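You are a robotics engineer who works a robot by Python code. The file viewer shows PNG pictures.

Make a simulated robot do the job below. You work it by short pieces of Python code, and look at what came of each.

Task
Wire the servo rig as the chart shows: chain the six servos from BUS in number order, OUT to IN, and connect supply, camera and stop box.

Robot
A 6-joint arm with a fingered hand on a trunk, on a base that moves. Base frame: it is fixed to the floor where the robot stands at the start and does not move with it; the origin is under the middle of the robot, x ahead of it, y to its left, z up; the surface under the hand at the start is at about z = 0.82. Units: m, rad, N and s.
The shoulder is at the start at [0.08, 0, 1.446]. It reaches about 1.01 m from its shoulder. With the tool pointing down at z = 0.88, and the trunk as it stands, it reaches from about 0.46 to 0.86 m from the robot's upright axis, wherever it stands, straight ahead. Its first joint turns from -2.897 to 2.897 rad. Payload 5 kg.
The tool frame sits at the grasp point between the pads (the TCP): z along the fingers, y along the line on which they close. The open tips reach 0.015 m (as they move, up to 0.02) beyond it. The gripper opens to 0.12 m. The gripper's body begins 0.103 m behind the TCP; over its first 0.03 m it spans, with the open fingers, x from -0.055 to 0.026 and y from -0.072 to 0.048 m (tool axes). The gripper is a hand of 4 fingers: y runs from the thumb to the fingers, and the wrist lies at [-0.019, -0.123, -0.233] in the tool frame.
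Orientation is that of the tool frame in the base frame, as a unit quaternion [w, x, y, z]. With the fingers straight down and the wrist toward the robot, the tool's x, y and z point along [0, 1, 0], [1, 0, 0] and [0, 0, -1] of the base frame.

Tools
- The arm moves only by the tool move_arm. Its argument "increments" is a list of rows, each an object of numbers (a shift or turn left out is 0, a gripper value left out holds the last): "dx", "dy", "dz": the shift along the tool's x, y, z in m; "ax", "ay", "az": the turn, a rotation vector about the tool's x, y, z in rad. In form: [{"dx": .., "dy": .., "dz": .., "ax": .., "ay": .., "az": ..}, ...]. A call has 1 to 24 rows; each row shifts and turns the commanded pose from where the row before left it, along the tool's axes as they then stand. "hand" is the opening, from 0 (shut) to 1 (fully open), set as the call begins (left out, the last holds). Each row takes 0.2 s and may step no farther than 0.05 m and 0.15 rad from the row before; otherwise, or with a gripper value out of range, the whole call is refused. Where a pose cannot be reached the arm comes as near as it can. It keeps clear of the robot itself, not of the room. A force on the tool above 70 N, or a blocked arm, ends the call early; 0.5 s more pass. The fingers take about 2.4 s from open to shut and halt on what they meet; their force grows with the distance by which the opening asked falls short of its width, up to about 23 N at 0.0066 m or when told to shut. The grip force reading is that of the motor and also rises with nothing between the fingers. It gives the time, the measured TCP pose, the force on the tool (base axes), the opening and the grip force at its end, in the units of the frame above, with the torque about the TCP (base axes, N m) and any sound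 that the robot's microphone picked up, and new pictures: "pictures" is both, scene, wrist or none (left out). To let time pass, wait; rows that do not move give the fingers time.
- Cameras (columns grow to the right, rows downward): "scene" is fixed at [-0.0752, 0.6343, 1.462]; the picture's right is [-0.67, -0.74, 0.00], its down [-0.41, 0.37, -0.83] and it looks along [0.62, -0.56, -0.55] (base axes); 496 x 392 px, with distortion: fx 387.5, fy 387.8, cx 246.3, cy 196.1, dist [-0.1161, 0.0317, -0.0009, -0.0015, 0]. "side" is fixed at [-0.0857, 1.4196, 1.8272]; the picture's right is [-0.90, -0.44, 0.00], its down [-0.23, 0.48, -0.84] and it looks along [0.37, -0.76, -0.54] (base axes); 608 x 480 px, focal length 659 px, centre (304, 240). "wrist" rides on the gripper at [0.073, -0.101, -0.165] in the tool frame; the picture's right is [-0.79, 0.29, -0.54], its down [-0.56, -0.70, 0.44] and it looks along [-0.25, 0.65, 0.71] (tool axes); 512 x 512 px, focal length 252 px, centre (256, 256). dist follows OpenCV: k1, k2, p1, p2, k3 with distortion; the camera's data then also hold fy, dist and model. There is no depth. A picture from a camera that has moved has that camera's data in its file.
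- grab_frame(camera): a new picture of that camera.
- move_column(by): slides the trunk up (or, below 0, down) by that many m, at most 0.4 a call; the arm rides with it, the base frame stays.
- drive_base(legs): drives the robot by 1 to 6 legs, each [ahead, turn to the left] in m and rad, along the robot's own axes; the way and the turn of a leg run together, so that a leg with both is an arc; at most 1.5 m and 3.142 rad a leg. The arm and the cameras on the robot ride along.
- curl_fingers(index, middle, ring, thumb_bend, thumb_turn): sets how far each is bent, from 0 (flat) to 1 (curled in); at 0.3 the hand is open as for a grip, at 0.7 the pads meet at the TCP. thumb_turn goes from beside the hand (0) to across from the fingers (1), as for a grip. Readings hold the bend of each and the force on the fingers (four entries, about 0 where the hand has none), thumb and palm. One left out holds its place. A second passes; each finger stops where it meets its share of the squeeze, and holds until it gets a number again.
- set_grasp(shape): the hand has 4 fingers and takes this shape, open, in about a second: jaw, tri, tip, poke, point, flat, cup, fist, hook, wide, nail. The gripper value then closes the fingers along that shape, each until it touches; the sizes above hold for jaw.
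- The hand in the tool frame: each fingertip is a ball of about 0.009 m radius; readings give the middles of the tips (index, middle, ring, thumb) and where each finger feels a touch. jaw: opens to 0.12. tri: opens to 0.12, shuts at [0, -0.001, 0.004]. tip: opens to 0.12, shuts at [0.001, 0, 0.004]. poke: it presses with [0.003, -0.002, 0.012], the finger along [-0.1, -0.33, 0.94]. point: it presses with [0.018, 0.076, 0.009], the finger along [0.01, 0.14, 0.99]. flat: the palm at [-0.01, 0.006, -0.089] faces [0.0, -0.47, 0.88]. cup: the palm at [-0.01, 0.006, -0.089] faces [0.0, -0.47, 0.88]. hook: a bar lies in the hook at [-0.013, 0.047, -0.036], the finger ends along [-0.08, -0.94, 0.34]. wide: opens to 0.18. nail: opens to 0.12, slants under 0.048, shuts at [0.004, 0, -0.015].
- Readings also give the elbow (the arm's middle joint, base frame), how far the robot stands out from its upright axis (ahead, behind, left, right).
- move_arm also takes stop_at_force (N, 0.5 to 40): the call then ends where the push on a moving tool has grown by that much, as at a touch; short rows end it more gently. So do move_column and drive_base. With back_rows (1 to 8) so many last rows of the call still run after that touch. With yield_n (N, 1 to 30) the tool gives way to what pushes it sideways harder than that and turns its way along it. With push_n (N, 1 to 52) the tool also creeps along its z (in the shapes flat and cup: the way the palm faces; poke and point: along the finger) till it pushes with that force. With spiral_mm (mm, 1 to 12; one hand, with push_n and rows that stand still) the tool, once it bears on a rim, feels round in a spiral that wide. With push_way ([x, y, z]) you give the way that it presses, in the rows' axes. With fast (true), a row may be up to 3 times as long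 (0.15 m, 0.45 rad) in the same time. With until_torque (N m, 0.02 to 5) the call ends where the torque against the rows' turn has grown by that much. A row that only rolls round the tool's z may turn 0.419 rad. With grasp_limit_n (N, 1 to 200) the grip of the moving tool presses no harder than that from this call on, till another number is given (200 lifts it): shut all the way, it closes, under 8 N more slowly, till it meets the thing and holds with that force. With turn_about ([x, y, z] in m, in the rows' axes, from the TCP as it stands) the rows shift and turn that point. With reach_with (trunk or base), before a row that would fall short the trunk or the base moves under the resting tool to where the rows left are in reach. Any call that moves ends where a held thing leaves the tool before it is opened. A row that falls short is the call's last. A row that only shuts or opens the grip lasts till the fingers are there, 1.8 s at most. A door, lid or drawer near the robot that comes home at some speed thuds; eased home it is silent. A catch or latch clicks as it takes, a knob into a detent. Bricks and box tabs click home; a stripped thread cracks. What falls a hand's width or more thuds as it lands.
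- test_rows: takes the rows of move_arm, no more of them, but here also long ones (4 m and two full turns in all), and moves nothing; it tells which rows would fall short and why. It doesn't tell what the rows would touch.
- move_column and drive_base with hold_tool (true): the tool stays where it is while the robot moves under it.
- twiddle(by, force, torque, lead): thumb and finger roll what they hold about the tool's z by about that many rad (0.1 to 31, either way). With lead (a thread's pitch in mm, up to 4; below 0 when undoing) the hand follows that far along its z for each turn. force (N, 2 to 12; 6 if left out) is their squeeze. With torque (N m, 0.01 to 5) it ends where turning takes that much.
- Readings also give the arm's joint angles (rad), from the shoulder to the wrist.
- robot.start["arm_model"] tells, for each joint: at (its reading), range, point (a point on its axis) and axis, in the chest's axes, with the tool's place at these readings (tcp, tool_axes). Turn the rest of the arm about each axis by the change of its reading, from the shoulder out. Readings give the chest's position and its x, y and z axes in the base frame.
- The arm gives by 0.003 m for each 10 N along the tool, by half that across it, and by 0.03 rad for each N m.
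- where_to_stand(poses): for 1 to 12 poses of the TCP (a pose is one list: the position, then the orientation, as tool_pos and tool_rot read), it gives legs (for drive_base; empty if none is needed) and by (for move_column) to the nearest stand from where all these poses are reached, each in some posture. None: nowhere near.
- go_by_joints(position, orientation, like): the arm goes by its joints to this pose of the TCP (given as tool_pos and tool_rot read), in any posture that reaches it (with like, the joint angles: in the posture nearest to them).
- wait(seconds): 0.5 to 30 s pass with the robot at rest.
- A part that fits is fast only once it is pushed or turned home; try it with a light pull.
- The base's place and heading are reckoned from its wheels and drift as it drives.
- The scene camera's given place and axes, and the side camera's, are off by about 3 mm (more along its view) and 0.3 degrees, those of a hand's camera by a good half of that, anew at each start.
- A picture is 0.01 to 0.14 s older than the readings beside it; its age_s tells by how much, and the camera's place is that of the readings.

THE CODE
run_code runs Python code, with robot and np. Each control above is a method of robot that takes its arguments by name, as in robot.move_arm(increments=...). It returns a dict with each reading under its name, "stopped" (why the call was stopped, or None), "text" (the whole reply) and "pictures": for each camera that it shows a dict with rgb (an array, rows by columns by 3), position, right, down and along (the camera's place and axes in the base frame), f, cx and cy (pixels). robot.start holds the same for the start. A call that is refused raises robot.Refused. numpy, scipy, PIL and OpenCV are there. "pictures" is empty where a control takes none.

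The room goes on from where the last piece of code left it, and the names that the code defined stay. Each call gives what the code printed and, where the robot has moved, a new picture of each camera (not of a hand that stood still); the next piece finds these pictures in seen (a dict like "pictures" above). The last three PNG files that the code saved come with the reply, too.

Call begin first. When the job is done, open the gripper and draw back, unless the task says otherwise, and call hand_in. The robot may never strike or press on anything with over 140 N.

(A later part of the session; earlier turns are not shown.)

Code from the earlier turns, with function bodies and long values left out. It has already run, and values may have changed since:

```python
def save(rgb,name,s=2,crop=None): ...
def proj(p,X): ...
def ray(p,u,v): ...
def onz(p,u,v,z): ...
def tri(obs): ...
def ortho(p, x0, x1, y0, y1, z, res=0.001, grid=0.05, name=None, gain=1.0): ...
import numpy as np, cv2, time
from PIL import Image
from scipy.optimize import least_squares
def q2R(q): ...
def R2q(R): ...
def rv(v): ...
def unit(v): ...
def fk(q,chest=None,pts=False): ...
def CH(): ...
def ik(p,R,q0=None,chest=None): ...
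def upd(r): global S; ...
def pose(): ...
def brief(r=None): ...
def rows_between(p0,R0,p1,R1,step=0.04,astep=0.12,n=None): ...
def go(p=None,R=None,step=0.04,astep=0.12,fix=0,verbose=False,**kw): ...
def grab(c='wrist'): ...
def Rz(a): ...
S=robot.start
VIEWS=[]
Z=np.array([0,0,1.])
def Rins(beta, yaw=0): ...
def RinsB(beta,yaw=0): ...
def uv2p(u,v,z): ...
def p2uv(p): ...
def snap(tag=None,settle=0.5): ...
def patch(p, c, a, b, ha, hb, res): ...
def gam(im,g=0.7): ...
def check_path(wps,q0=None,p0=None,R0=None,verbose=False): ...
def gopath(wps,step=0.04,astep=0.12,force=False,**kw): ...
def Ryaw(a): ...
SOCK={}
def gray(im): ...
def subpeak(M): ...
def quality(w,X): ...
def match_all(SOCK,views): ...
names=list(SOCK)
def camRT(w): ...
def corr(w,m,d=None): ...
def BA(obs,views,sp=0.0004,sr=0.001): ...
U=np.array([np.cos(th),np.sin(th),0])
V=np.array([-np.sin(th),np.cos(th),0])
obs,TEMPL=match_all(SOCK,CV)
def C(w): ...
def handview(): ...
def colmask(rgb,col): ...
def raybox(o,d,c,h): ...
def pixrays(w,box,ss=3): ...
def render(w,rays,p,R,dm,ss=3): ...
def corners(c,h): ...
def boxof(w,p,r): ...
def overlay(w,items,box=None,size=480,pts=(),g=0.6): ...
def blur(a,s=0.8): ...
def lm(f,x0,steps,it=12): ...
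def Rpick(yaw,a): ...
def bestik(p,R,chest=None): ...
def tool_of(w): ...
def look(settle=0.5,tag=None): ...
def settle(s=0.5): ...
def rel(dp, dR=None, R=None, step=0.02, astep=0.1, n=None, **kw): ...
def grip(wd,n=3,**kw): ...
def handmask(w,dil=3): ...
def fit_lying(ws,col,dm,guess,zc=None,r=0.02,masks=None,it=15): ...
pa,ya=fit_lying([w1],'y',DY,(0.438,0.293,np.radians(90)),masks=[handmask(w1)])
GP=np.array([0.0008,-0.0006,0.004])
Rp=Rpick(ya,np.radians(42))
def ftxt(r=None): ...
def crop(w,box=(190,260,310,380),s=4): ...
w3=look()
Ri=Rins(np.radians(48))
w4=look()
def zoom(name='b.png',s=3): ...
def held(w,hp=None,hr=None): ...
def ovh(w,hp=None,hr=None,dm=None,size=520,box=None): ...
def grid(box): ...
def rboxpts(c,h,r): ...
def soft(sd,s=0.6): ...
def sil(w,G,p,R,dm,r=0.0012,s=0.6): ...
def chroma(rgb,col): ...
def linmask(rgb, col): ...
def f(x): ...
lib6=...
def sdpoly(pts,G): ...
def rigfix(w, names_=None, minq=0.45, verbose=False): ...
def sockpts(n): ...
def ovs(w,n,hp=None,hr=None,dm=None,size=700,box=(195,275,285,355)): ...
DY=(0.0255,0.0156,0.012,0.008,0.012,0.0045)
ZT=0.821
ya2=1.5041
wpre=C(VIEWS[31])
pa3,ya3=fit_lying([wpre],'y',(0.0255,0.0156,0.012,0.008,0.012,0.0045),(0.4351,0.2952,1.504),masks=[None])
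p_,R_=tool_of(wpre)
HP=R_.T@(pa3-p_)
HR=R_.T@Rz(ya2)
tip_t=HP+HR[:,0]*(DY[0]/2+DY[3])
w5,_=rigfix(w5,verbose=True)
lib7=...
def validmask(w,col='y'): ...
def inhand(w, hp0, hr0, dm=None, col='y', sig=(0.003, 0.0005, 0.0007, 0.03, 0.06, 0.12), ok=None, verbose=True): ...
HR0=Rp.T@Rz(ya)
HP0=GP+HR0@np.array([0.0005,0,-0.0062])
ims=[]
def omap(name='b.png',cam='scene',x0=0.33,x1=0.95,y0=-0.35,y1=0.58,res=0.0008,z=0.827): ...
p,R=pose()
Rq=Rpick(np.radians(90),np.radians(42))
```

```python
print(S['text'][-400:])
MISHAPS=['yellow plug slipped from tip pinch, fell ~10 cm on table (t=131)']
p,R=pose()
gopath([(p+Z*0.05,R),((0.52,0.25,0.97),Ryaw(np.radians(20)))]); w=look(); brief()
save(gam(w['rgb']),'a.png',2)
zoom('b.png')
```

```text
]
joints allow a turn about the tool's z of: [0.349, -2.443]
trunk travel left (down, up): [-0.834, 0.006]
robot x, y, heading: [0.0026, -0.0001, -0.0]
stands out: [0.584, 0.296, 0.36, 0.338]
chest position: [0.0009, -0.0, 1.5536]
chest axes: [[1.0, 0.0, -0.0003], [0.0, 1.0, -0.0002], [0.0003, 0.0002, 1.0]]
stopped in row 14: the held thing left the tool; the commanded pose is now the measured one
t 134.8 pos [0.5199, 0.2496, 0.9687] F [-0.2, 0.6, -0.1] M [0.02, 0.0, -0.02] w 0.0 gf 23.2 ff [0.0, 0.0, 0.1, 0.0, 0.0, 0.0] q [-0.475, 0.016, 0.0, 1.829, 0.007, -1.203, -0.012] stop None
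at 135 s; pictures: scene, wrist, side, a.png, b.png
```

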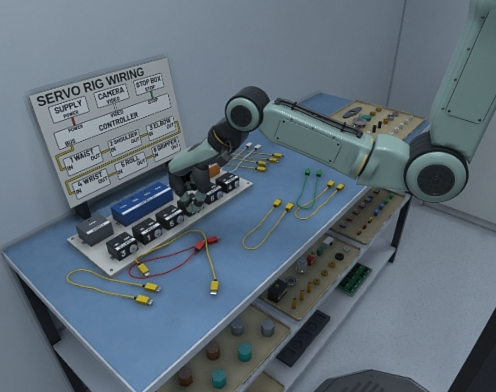

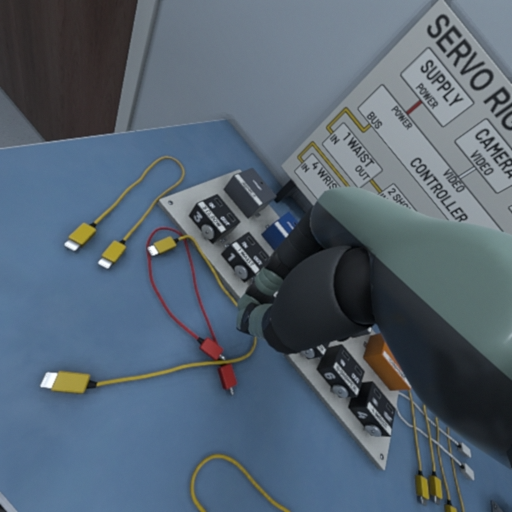

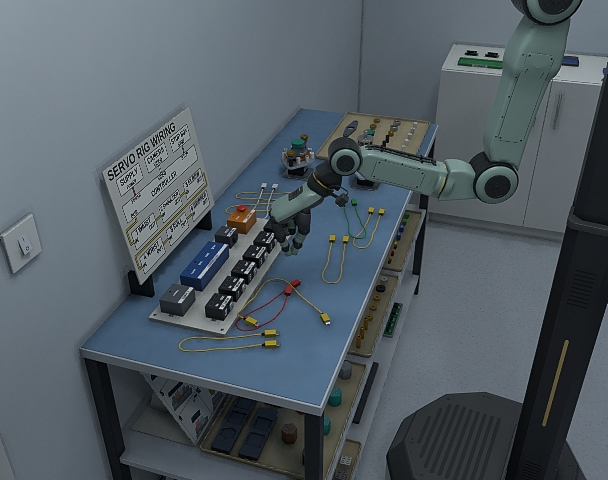

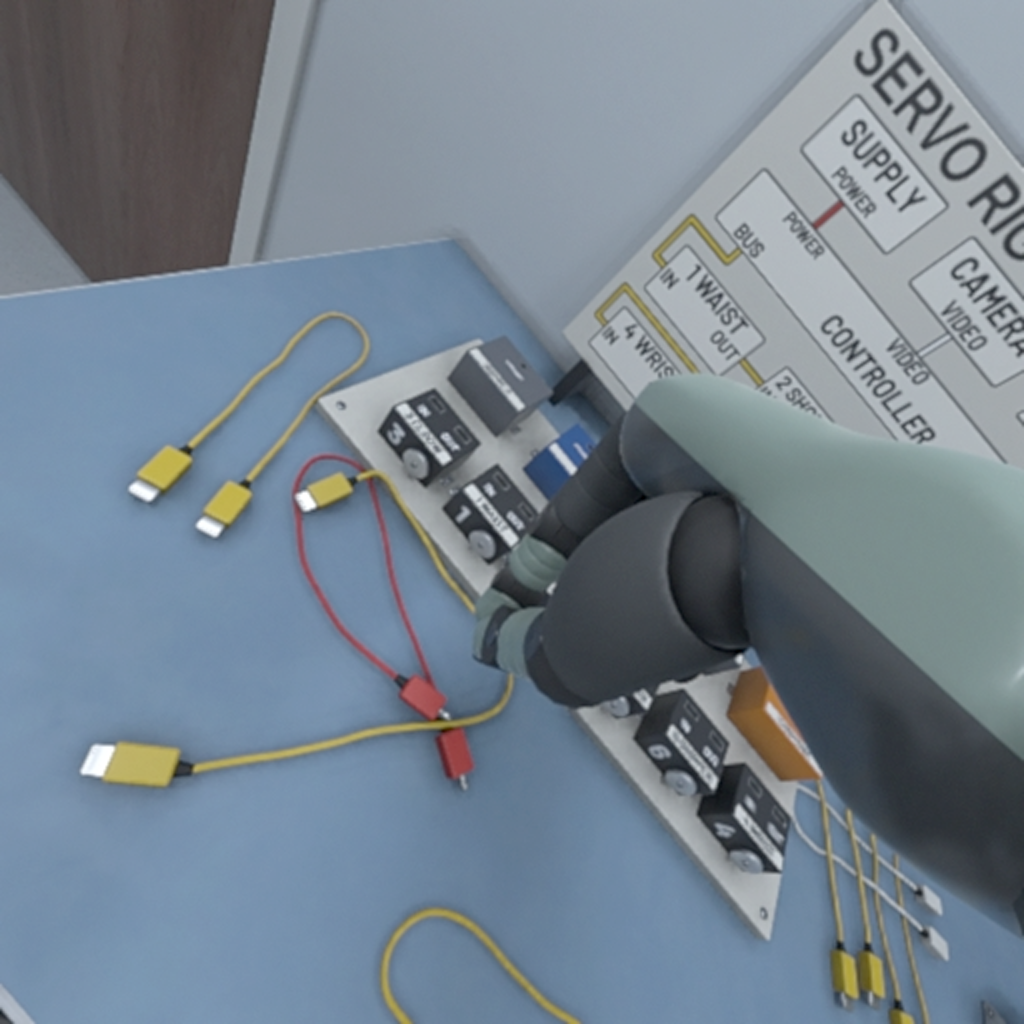

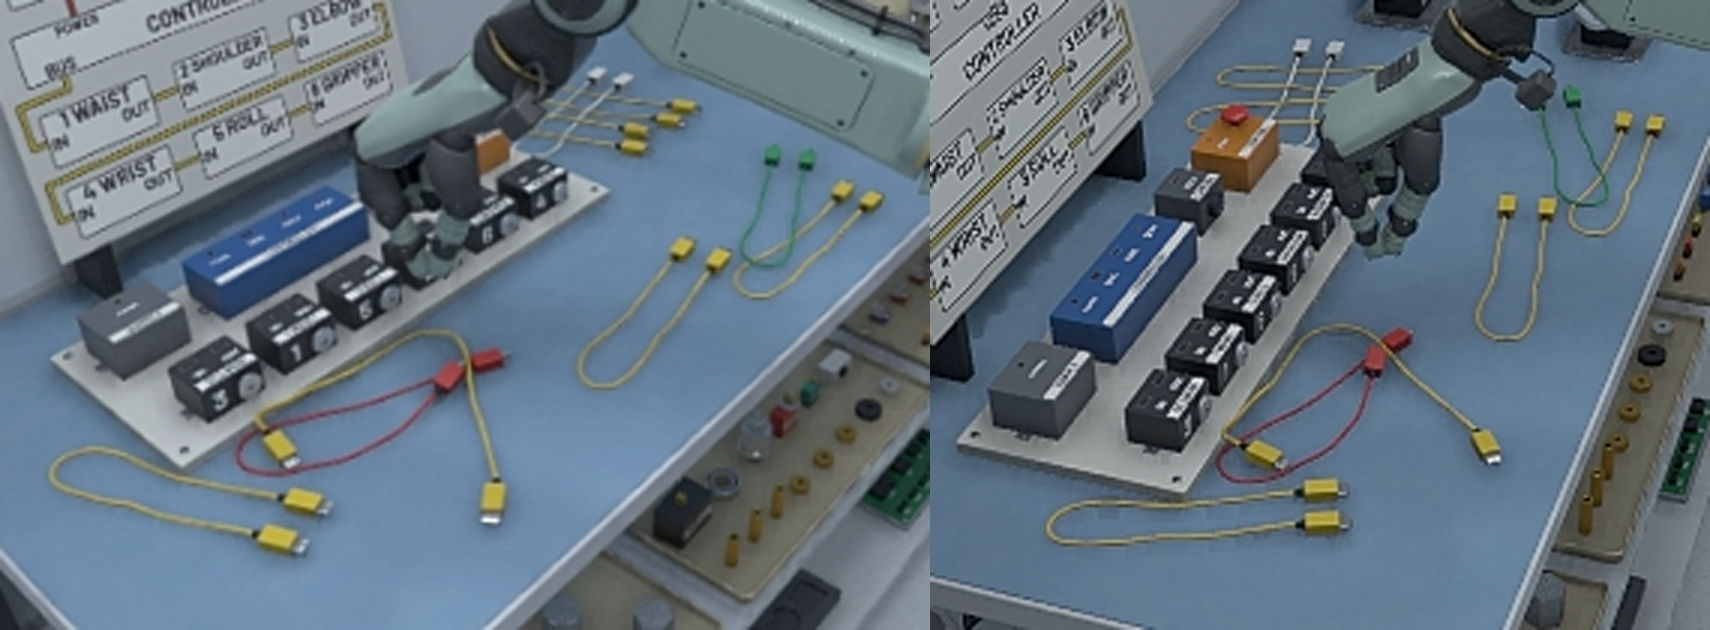

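```python
lib8=r'''
def fit_plug(ws,col,dm,p0,R0,free='xyw',masks=None,r=0.02,sig=None,verbose=False):
    # free: x y z, w yaw, p pitch, r roll
    dat=[]
    for k,w in enumerate(ws):
        bx=boxof(w,p0,r); M=linmask(w['rgb'],col)
        ok=np.ones(M.shape,np.float32) if masks is None or masks[k] is None else 1-masks[k].astype(np.float32)
        dat.append((w,grid(bx),M[bx[1]:bx[3],bx[0]:bx[2]],ok[bx[1]:bx[3],bx[0]:bx[2]]))
    idx=['xyzwpr'.index(c) for c in free]; st=np.array([2e-4]*3+[0.015]*3)[idx]
    def mk(x):
        y=np.zeros(6); y[idx]=x
        return p0+y[:3],Rz(y[3])@R0@rv([0,y[4],0])@rv([y[5],0,0])
    x=np.zeros(len(idx))
    for s in (4.0,1.5,0):
        def f(x):
            p,R=mk(x); o=[]
            for w,G,M,ok in dat:
                e=((sil(w,G,p,R,dm,r=0.001)[0]-M)*ok).astype(np.float32); o.append((blur(e,s) if s else e).ravel())
            return np.concatenate(o+[x/st*0.004])
        x,rr=lm(f,x,st,12)
    if verbose: print('cost %.1f'%(rr@rr))
    return mk(x)+(float(rr@rr),)
def ypr(R):
    d=R[:,0]; yaw=np.arctan2(d[1],d[0]); pit=np.arcsin(-d[2]); y0=Rz(yaw)@np.array([0,1,0]); 
    return np.degrees([yaw,pit,np.arctan2(np.cross(y0,R[:,1])@d,y0@R[:,1])])
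def find_plug(w,col,dm,tip_px,back_px,z=None,**kw):
    z=ZT+dm[2]/2 if z is None else z
    a=onz(w,*tip_px,z+0.003); b=onz(w,*back_px,z+0.003); d=a-b; yaw=np.arctan2(d[1],d[0])
    c=b+unit(d)*dm[0]/2; c[2]=z
    return fit_plug([w],col,dm,c,Rz(yaw),**kw)
'''
exec(lib8)
DY=(0.0255,0.0154,0.0113,0.008,0.012,0.0045); ZT=0.8212
pB,RB,c_=find_plug(w,'y',DY,(42,380),(90,383)); print(pB,ypr(RB),c_)
pA,RA,c_=find_plug(w,'y',DY,(148,251),(175,241)); print(pA,ypr(RA),c_)
pA2,RA2,c_=fit_plug([w],'y',DY,pA+Z*0.003,RA@rv([np.pi/2,0,0]),free='xywp'); print(pA2,ypr(RA2),c_)
Image.fromarray(np.hstack([overlay(w,[(pB,RB,DY)],size=400),overlay(w,[(pA,RA,DY)],size=400),overlay(w,[(pA2,RA2,DY)],size=400)])).save('a.png')
upd(robot.set_grasp(shape='nail')); grip(0.027,12); ftxt()
yawB=np.radians(ypr(RB)[0])
for a_ in (0,20,42): print(a_,bestik(pB+Z*0.0,Rpick(yawB,np.radians(a_))))
```

```text
[0.4123 0.2851 0.8269] [134.6675  -0.       0.    ] 50.536219878219406
[0.5646 0.3766 0.8269] [-176.1021   -0.        0.    ] 40.726369205412034
[0.5627 0.3755 0.8299] [-178.8283   -0.       90.    ] 51.16838941951254
t 140.7 pos [0.5199, 0.2497, 0.9687] F [-0.01, -0.02, 0.03] M [0.0, 0.01, -0.02] w 0.0269 gf 0.1 ff [0.0, 0.0, 0.0, 0.1, 0.1, 0.0] tips [0.0034, 0.0227, -0.0153] [0.0027, -0.0233, -0.0153] touch None stop None []
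0 (array([-0.6223, -0.1282,  0.    ,  1.5609,  0.1324, -0.7974, -0.2187]), 4.3240874384519905e-09)
20 (array([-0.3915, -0.0614,  0.    ,  1.4311,  0.6407, -0.9345, -0.5448]), 1.3525245744267656e-14)
42 (array([-0.2105,  0.0831,  0.    ,  1.1006,  1.0283, -1.13  , -0.7605]), 1.0519818882001906e-13)
at 141 s; pictures: scene, wrist, side, a.png
```

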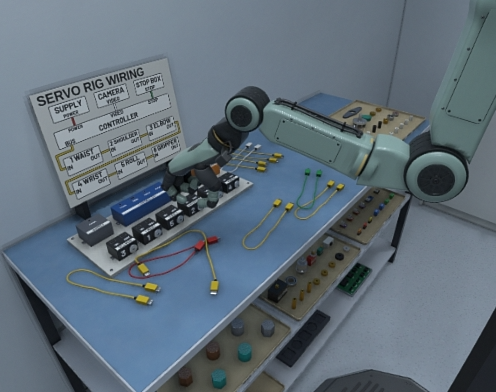

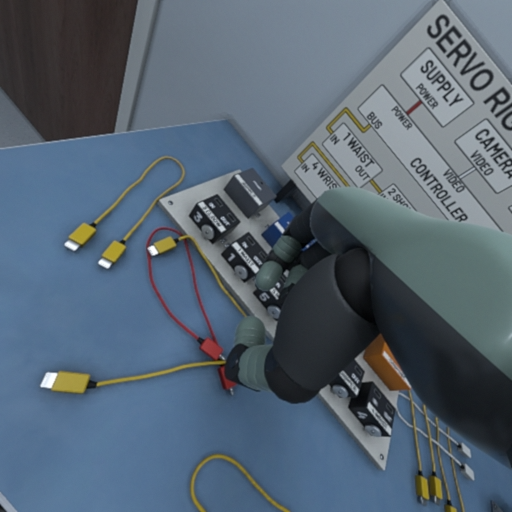

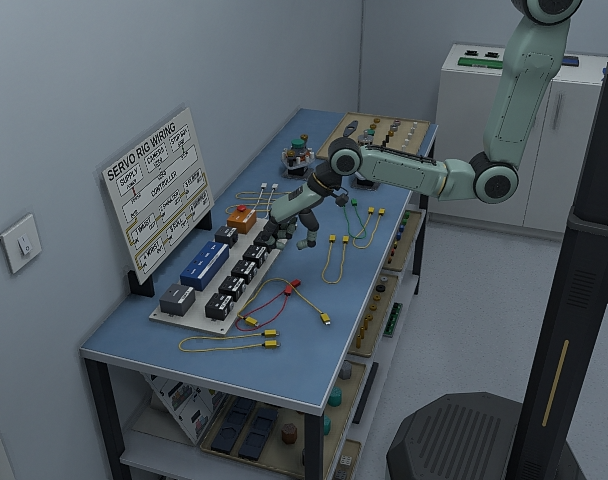

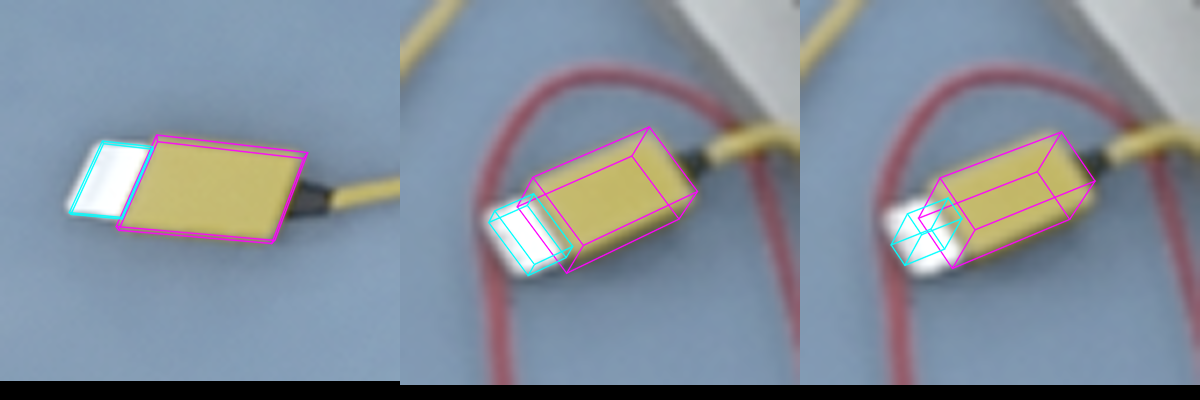

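```python
DY=(0.0246,0.0148,0.0112,0.008,0.012,0.0045)
wa=w
gopath([((0.57,0.15,0.89),Ryaw(np.radians(0)))]); wb=look()
gopath([((0.60,0.22,0.90),Rins(np.radians(35),np.radians(-15)))]); wc=look()
DR=(0.026,0.014,0.014,0.009,0.0055,0.0055)
p1,R1,c1=find_plug(wa,'r',DR,(231,387),(225,366)); p2,R2,c2=find_plug(wa,'r',DR,(219,356),(203,342))
ws=[wa,wb,wc]
ini=np.array([[*p1[:2],np.radians(ypr(R1)[0])],[*p2[:2],np.radians(ypr(R2)[0])]])
def fitdims(ws,col,dm,ini,masks=None):
    dat=[]
    for k,w in enumerate(ws):
        M=linmask(w['rgb'],col); ok=1-handmask(w,9).astype(float) if masks is None else masks[k]
        for j in range(len(ini)):
            bx=boxof(w,np.r_[ini[j,:2],0.828],0.015)
            if bx[2]-bx[0]>5 and bx[3]-bx[1]>5: dat.append((k,j,w,grid(bx),M[bx[1]:bx[3],bx[0]:bx[2]],ok[bx[1]:bx[3],bx[0]:bx[2]]))
    n=len(ini)
    def items(x,k): return [(np.r_[x[3+3*j:5+3*j],ZT+x[2]/2]+x[3+3*n+3*k:6+3*n+3*k],Rz(x[5+3*j]),tuple(x[:3])+tuple(dm[3:])) for j in range(n)]
    def f(x,s):
        out=[x[3+3*n:]/0.0007*0.7]
        for k,j,w,G,M,ok in dat:
            mb=np.max([sil(w,G,*it,r=0.001)[0] for it in items(x,k)],0)
            e=((mb-M)*ok).astype(np.float32); out.append((blur(e,s) if s else e).ravel())
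        return np.concatenate(out)
    x=np.r_[dm[:3],ini.ravel(),np.zeros(3*len(ws))]
    for s in (3,0): x,r=lm(lambda x:f(x,s),x,[1e-4]*3+[1e-4,1e-4,0.01]*n+[1e-4]*(3*len(ws)),8)
    return x,[items(x,k) for k in range(len(ws))]
x,its=fitdims(ws,'r',DR,ini); print(x)
Image.fromarray(np.hstack([overlay(w_,it,boxof(w_,(it[0][0]+it[1][0])/2,0.028),size=520) for w_,it in zip(ws,its)])).save('a.png')
```

```text
[ 0.0258  0.0146  0.0115  0.5389  0.1892 -1.9031  0.541   0.2296 -1.2258  0.0005  0.0001 -0.0005 -0.0002  0.0005 -0.0004 -0.0003 -0.0005  0.0013]
at 146 s; pictures: scene, wrist, side, a.png
```

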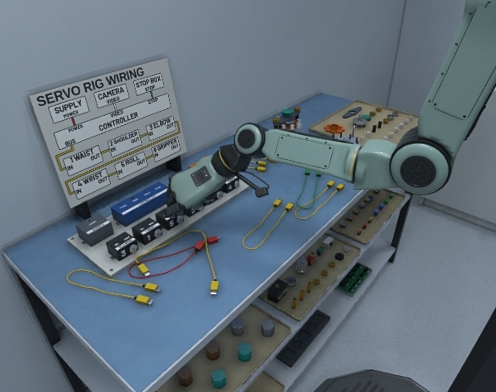

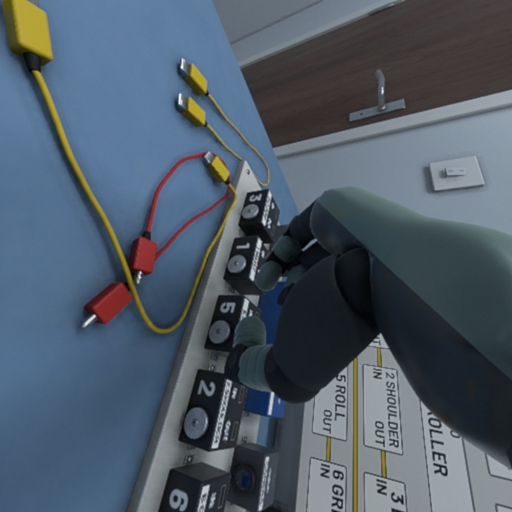

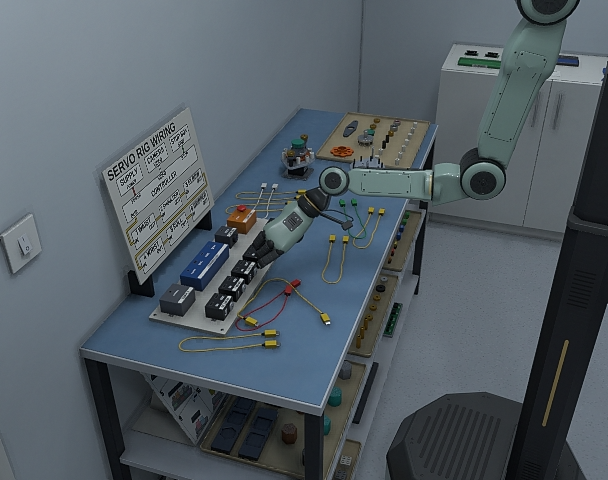

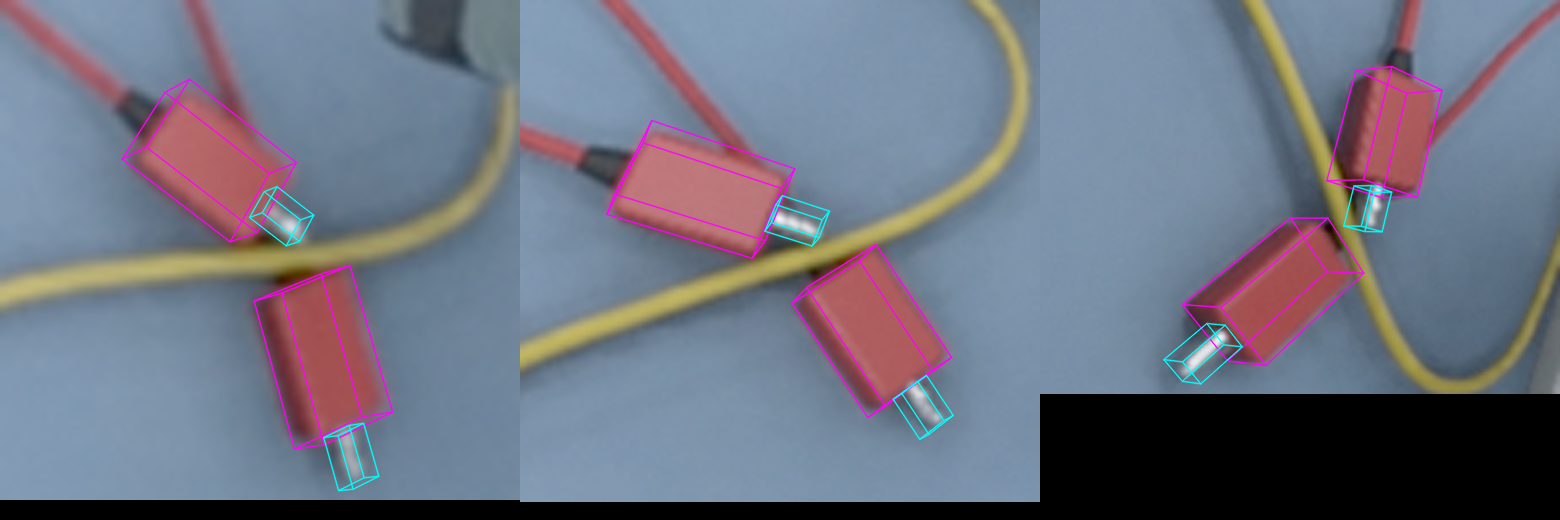

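```python
DR=(0.0252,0.0148,0.0113,0.009,0.005,0.005)
RED1=(np.array([0.5389,0.1892,ZT+0.0056]),Rz(-1.9031))
GN=np.array([0.0035,0.0,-0.0155])
Rn=Rpick(yawB,0)
gopath([((0.52,0.25,0.93),Rpick(np.radians(140),np.radians(-10))),(pB+Z*0.05-Rn@GN-Rn[:,0]*0.03,Rn)]); w=look()
pB,RB,c_=fit_plug([w],'y',DY,pB,RB); print(pB,ypr(RB),c_); yawB=np.radians(ypr(RB)[0]); Rn=Rpick(yawB,0)
tgt=pB-RB[:,0]*0.002; tgt[2]=ZT+0.0095; tgt=tgt-Rn@GN
def servo_to(tgt,R,w=None,**kw):
    w=w or look(); p,Rc=tool_of(w); return rel(tgt-p,R@Rc.T,R=Rc,**kw)
servo_to(tgt+Z*0.012,Rn,w); w=look(); 
servo_to(tgt+Z*0.006,Rn,w); settle()
r=rel([0,0,-0.012],step=0.002,stop_at_force=3); ftxt(); w1=look(); print(tgt)
r=upd(robot.move_arm(increments=[{}]*8,hand=0,grasp_limit_n=8,push_n=3)); ftxt(); w2=look()
r=rel([0,0,0.016],step=0.004); ftxt(); w3=look()
Image.fromarray(np.hstack([crop(x_,(200,250,320,370)) for x_ in (w1,w2,w3)])).save('a.png')
```

```text
[0.4106 0.2855 0.8269] [135.4819  -0.       0.    ] 83.21548866084794
t 152.7 pos [0.4155, 0.2811, 0.8148] F [-0.7, -0.7, 2.3] M [0.02, -0.01, 0.01] w 0.0265 gf 0.0 ff [1.6, 0.1, 0.0, 0.0, 0.0, 0.0] tips [0.0036, 0.022, -0.015] [0.0036, -0.0236, -0.0166] touch [[0.0073, 0.0172, -0.0055], None, None, None] stop stopped in row 6: the force on the tool changed by as much as was asked; the commanded pose now lies on the row's line, as far along as the tool got []
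[0.4145 0.2817 0.8152]
t 156.3 pos [0.4153, 0.2816, 0.8135] F [0.27, -0.49, 2.8] M [0.05, -0.03, 0.0] w 0.0121 gf 7.8 ff [7.1, 0.0, 0.0, 0.1, 6.2, 0.1] tips [0.005, 0.0135, -0.0146] [0.0028, -0.0167, -0.0174] touch [[0.004, 0.0088, -0.0112], None, None, [0.0039, -0.0098, -0.0174]] stop None []
t 157.9 pos [0.4154, 0.2805, 0.8274] F [0.4, -0.1, 0.0] M [-0.01, 0.04, 0.02] w 0.0105 gf 7.9 ff [6.1, 0.0, 0.0, 0.0, 6.2, 0.0] tips [0.0059, 0.0135, -0.0146] [0.0028, -0.0167, -0.0174] touch [[0.0035, 0.0062, -0.0141], None, None, [0.0045, -0.0098, -0.0159]] stop None []
at 158 s; pictures: scene, wrist, side, a.png
```

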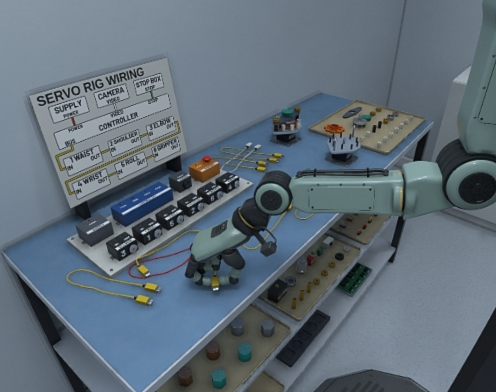

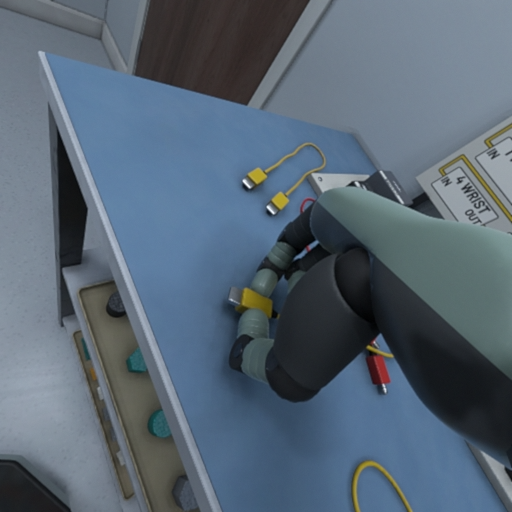

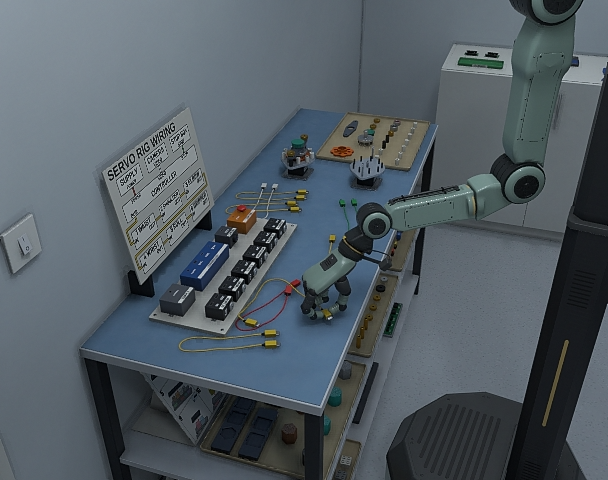

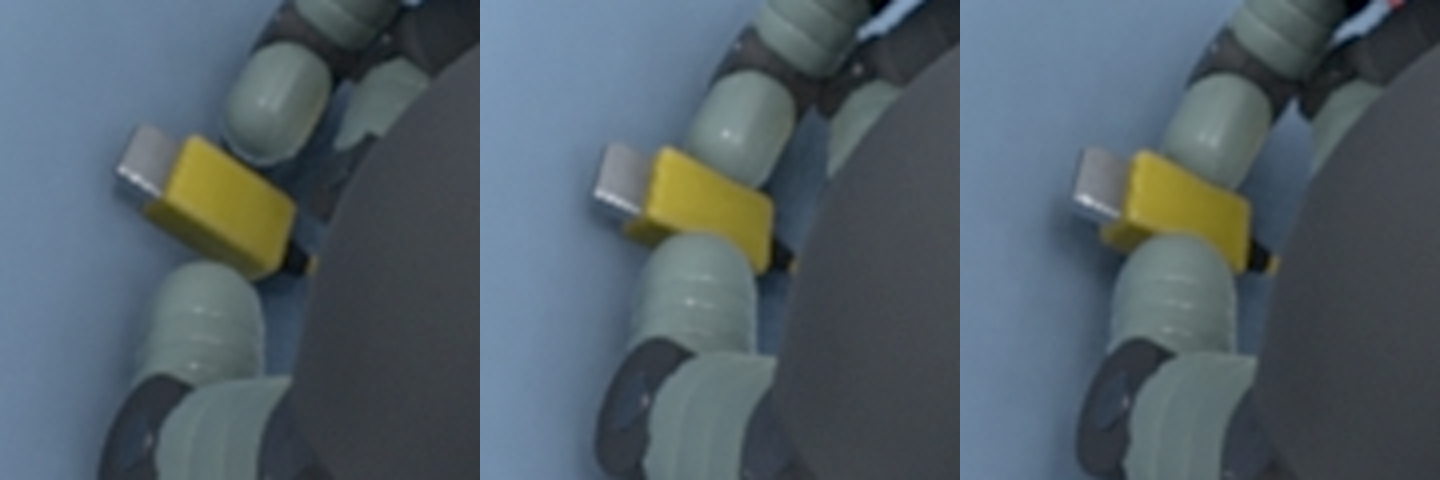

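```python
lib9=r'''
def fingermask(w):
    f=cv2.GaussianBlur(w['rgb'].astype(np.float32),(0,0),0.7); R,G,B=f[...,0],f[...,1],f[...,2]; s=R+G+B+10
    m=((G-R)/s>0.018)&((G-R)/s<0.10)&((G-B)/s>-0.012)&((G-B)/s<0.06)
    m=cv2.morphologyEx(m.astype(np.uint8),cv2.MORPH_OPEN,np.ones((3,3),np.uint8))
    return cv2.dilate(m,np.ones((3,3),np.uint8))
def held_fit(w,col,dm,hp0,hr0,sig=(0.003,0.0007,0.0015,0.12,0.12,0.12),gp=None,ok=None,verbose=True):
    gp=hp0 if gp is None else gp
    p,R=tool_of(w); bx=boxof(w,p+R@hp0,0.016); G=grid(bx); M=linmask(w['rgb'],col)[bx[1]:bx[3],bx[0]:bx[2]]
    if ok is None:
        ok=1-fingermask(w).astype(np.float32); ok[:,279:]=0
    ok=ok[bx[1]:bx[3],bx[0]:bx[2]]; sig=np.array(sig)
    def mk(x):
        dR=hr0@rv(x[3:])@hr0.T
        return gp+dR@(hp0-gp)+hr0@x[:3], dR@hr0
    def f(x,s):
        hp,hr=mk(x); e=((sil(w,G,p+R@hp,R@hr,dm,r=0.001)[0]-M)*ok).astype(np.float32)
        return np.r_[(blur(e,s) if s else e).ravel()/0.3,x/sig]
    x=np.zeros(6)
    for s in (2,0): x,r=lm(lambda x:f(x,s),x,[1e-4]*3+[0.01]*3,15)
    if verbose: print('held mm',(x[:3]*1000).round(2),'deg',np.degrees(x[3:]).round(1),'cost %.0f'%(r@r))
    return mk(x)
def tipsmid():
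    t=np.array(S['fingertips']); return (t[0]+t[3])/2
'''
exec(lib9)
HRf=np.diag([1.,-1,-1]); hp0=np.array([0.0055,-0.0012,-0.0125])
HP,HR=held_fit(w3,'y',DY,hp0,HRf); print(HP)
im1=overlay(w3,[held(w3)+(DY,)],size=400)
yawT=np.radians(71); Rn2=Rpick(yawT,0)
Rt=Rz(yawT)@HR.T
pt=RED1[0]+Z*0.0113
p,R=pose()
gopath([(p+Z*0.015,R),(np.array([0.46,0.20,0.85]),Rpick(np.radians(105),0)),(pt+Z*0.03-Rt@HP-Rt[:,0]*0.03,Rt)],step=0.012,astep=0.06)
w=look(); ftxt()
HP,HR=held_fit(w,'y',DY,HP,HR)
pr,Rr,c_=fit_plug([w],'r',DR,*RED1,masks=[fingermask(w)|(colmask(w['rgb'],'y')>0.2)]); print(pr,ypr(Rr),c_)
Image.fromarray(np.hstack([im1,overlay(w,[held(w)+(DY,),(pr,Rr,DR)],(170,250,300,380),size=400)])).save('a.png')
```

```text
held mm [0.66 2.53 0.59] deg [11.1  4.2  5.9] cost 307
[ 0.0062 -0.0037 -0.0131]
t 164.1 pos [0.5302, 0.1541, 0.855] F [0.01, 0.05, 0.11] M [0.02, 0.04, 0.04] w 0.0105 gf 7.9 ff [6.7, 0.0, 0.0, 0.0, 6.9, 0.0] tips [0.0057, 0.0129, -0.0151] [0.0028, -0.0167, -0.0174] touch [[0.0032, 0.0055, -0.0141], None, None, [0.0039, -0.0107, -0.016]] stop None []
held mm [0.52 0.88 0.74] deg [ 2.7 -2.5 -1.7] cost 519
[0.5389 0.1898 0.8268] [-107.9092   -0.        0.    ] 116.94304296394559
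at 164 s; pictures: scene, wrist, side, a.png
```

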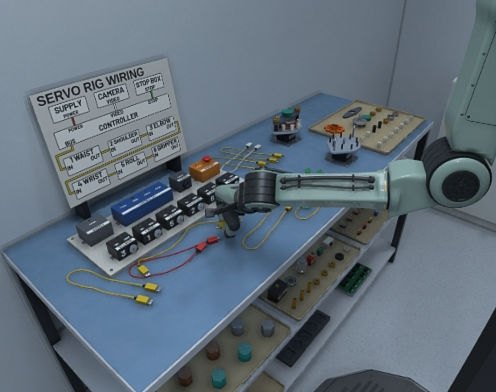

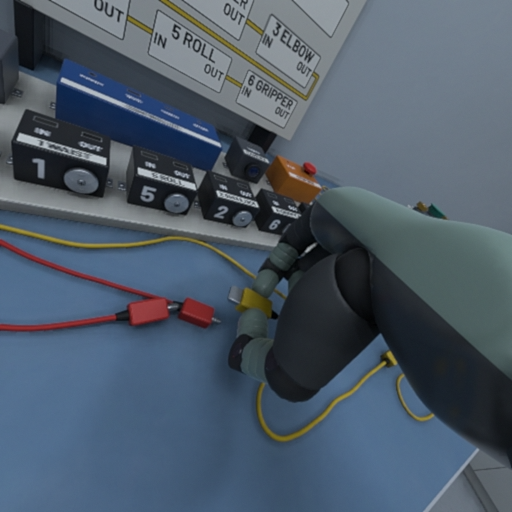

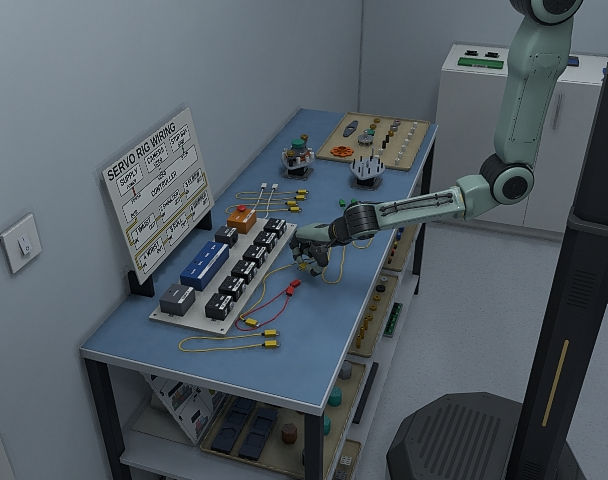

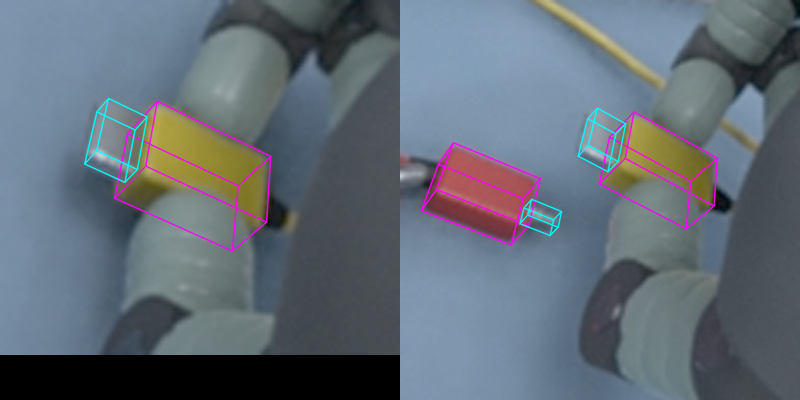

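```python
HP=np.array([0.0062,-0.0030,-0.0128]); HR=HRf@rv(np.radians([9,2,4]))
yawT=np.radians(ypr(Rr)[0]+180); Rt=Rz(yawT)@HR.T
pt=pr+Z*0.0113
servo_to(pt+Z*0.010-Rt@HP,Rt,w,step=0.01); w=look(); im1=overlay(w,[held(w)+(DY,),(pr,Rr,DR)],(200,260,300,360),size=480)
servo_to(pt+Z*0.005-Rt@HP,Rt,w,step=0.01); settle()
r=rel([0,0,-0.010],step=0.001,stop_at_force=2); ftxt(); w=look(); print(held(w)[0],pt); im2=overlay(w,[held(w)+(DY,),(pr,Rr,DR)],(200,260,300,360),size=480)
grip(0.026,4); w=look(); im3=overlay(w,[(pt,Rz(yawT),DY),(pr,Rr,DR)],(200,260,300,360),size=480)
Image.fromarray(np.hstack([im1,im2,im3])).save('a.png')
```

```text
t 168.9 pos [0.5417, 0.1836, 0.8279] F [0.6, -0.5, 0.9] M [0.01, 0.03, 0.02] w 0.01 gf 8.1 ff [6.6, 0.0, 0.1, 0.0, 7.5, 0.0] tips [0.0057, 0.0129, -0.0151] [0.0019, -0.0173, -0.0165] touch [[0.0033, 0.0072, -0.0127], None, None, [0.0028, -0.0107, -0.0147]] stop stopped in row 6: the force on the tool changed by as much as was asked; the commanded pose now lies on the row's line, as far along as the tool got []
[0.5391 0.1908 0.8398] [0.5389 0.1898 0.8381]
at 172 s; pictures: scene, wrist, side, a.png
```

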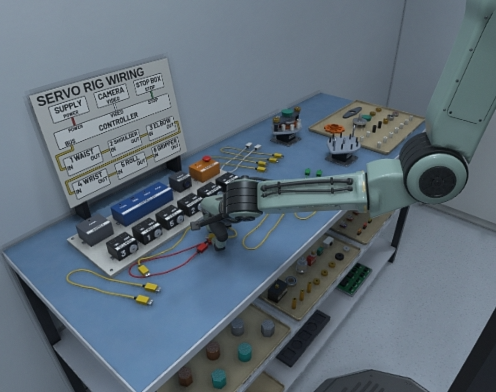

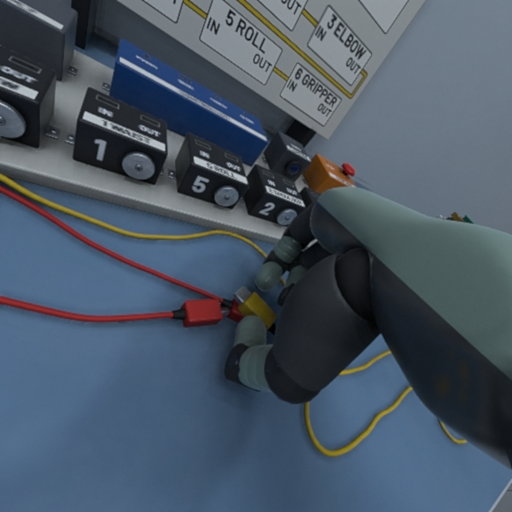

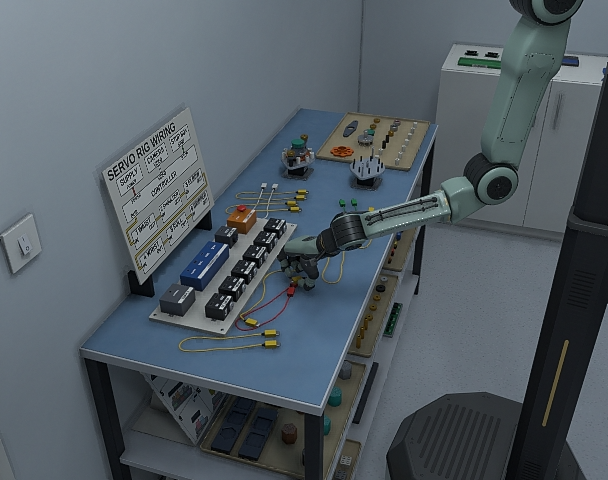

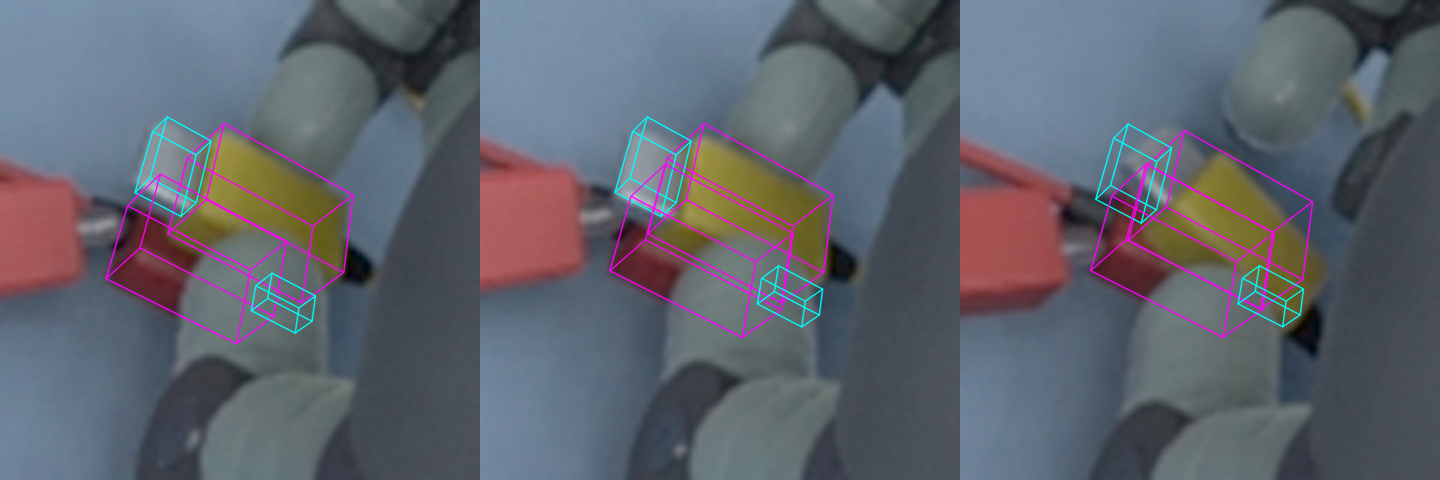

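```python
grip(0.036,3); rel([0,0,0.03],step=0.006); rel(-Rz(yawT)[:,0]*0.025+Z*0.005); w=look()
py,Ry,c_=fit_plug([w],'y',DY,pt,Rz(yawT),free='xywp',masks=[fingermask(w)]); print(py,ypr(Ry),c_)
Image.fromarray(np.hstack([overlay(w,[(py,Ry,DY)],boxof(w,pt,0.03),size=600),overlay(w,[],boxof(w,pt,0.03),size=600)])).save('a.png')
zoom('b.png')
```

```text
[0.5343 0.1884 0.8381] [41.8158  7.0137 -0.    ] 87.1056800548683
at 175 s; pictures: scene, wrist, side, a.png, b.png
```

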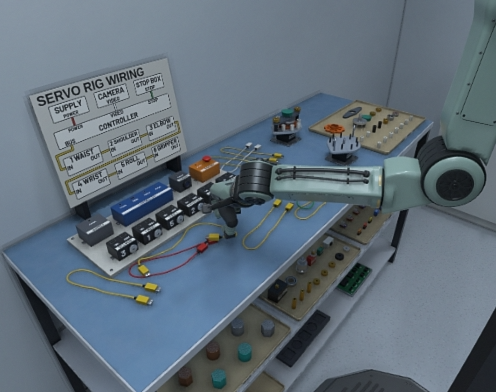

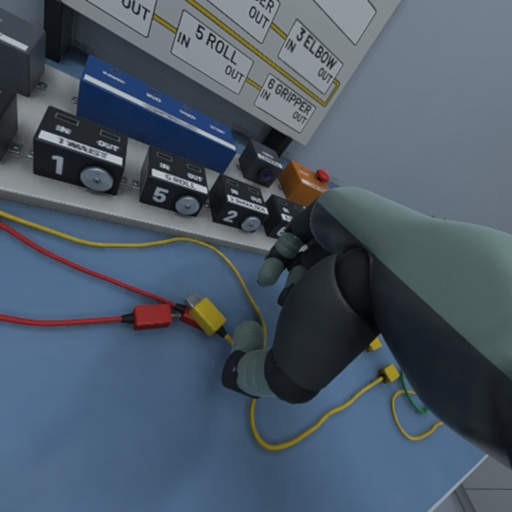

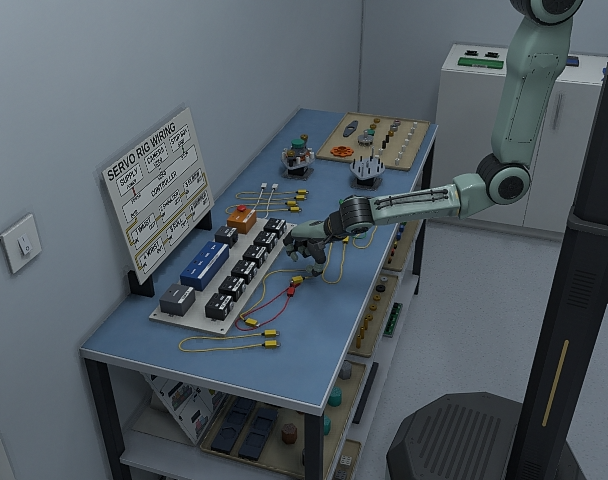

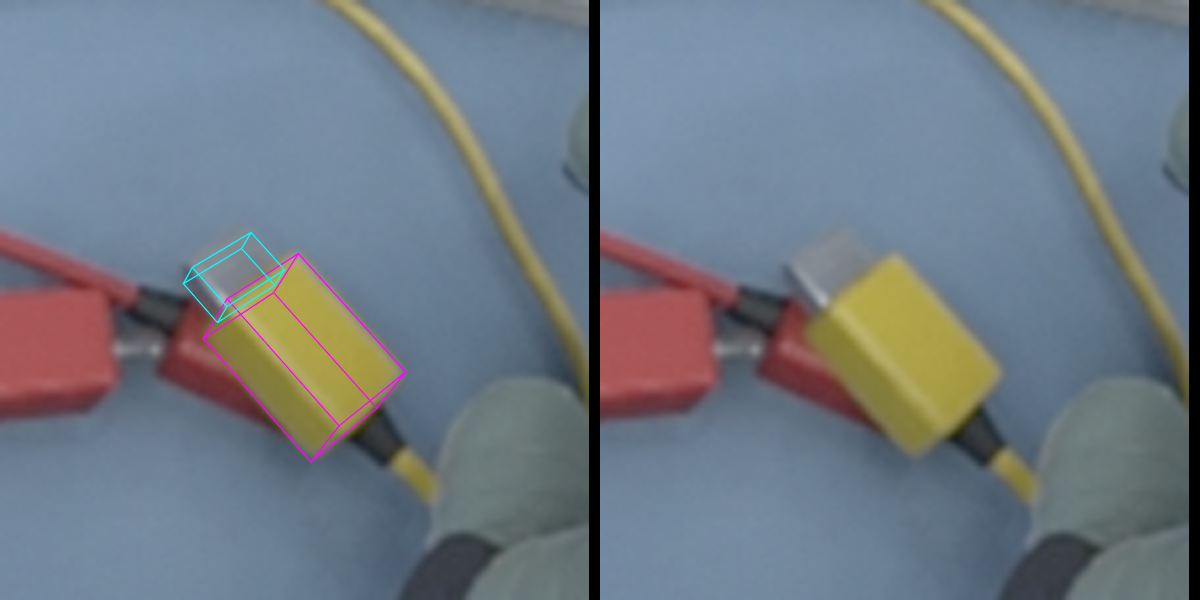

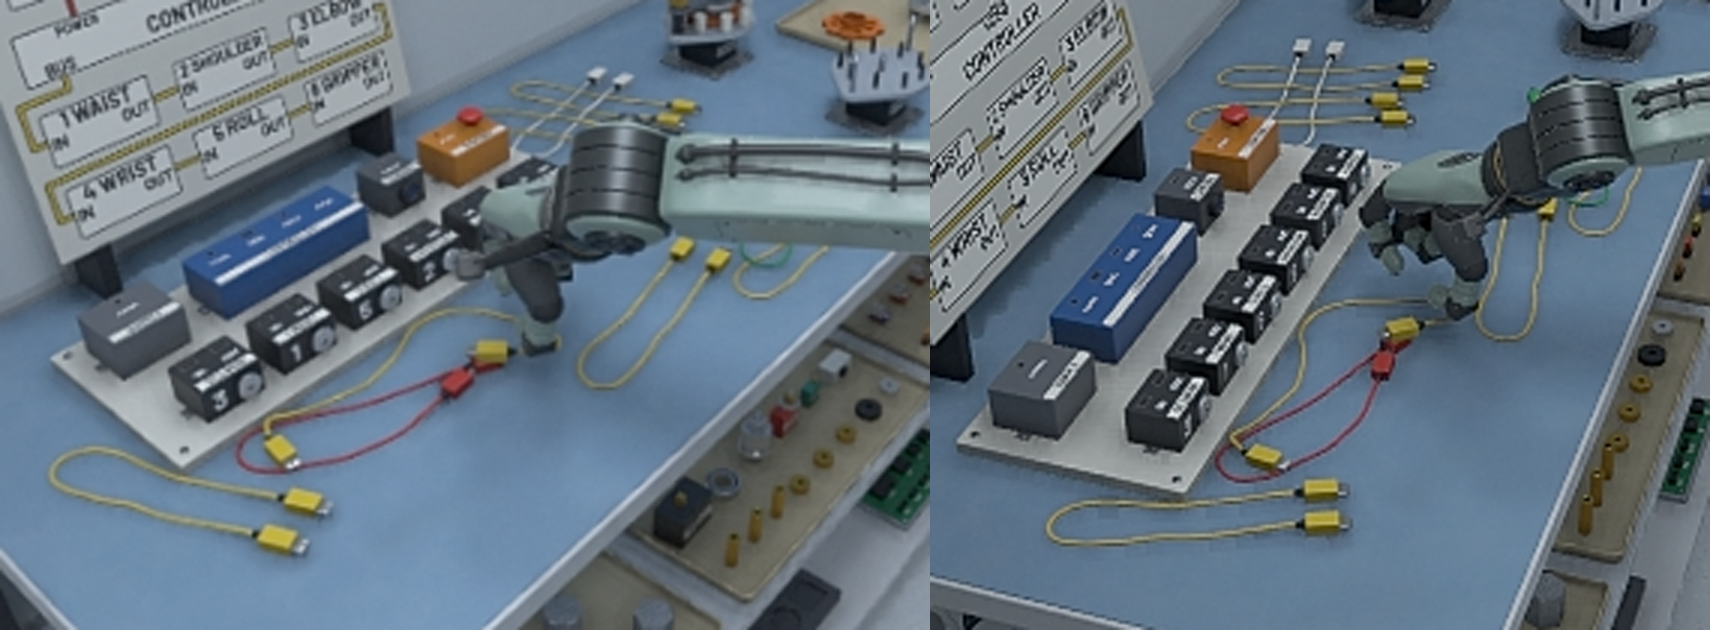

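```python
wprev=w
rel([0,0,0.04]); upd(robot.set_grasp(shape='tip')); grip(0.024,12)
yaw=np.radians(ypr(Ry)[0]); Rp=Rpick(yaw,np.radians(42)); d=Rz(yaw)[:,0]
print(bestik(py,Rp))
gopath([(py+Z*0.07-d*0.02,Rp),(py+Z*0.04-d*0.03,Rp)]); w=look(); ftxt()
py1,Ry1,c_=fit_plug([w],'y',DY,py,Rz(yaw),free='xyw',masks=[fingermask(w)|handmask(w)]); print(py1,ypr(Ry1),c_)
py2,Ry2,c_=fit_plug([w,wprev],'y',DY,py,Rz(yaw),free='xyzwpr',masks=[fingermask(w)|handmask(w),fingermask(wprev)]); print(py2,ypr(Ry2),c_)
Image.fromarray(np.hstack([overlay(w,[(py1,Ry1,DY)],size=400),overlay(w,[(py2,Ry2,DY)],size=400),overlay(wprev,[(py2,Ry2,DY)],size=400)])).save('a.png')
```

```text
(array([-0.5973, -0.1261,  0.    ,  1.367 , -0.965 , -0.694 ,  2.2925]), 3.0498669243520213e-10)
t 184.6 pos [0.5113, 0.1688, 0.8789] F [0.18, -0.11, -0.11] M [0.01, 0.01, 0.0] w 0.0246 gf 0.0 ff [0.0, 0.0, 0.1, 0.0, 0.1, 0.1] tips [0.0014, 0.0219, 0.0052] [-0.0001, -0.0227, 0.0035] touch None stop None []
[0.5347 0.1871 0.8381] [46.5085 -0.      0.    ] 8.636261038725676
[0.5345 0.1881 0.8377] [41.0066  6.9287 -2.1483] 98.50774265341646
at 185 s; pictures: scene, wrist, side, a.png
```

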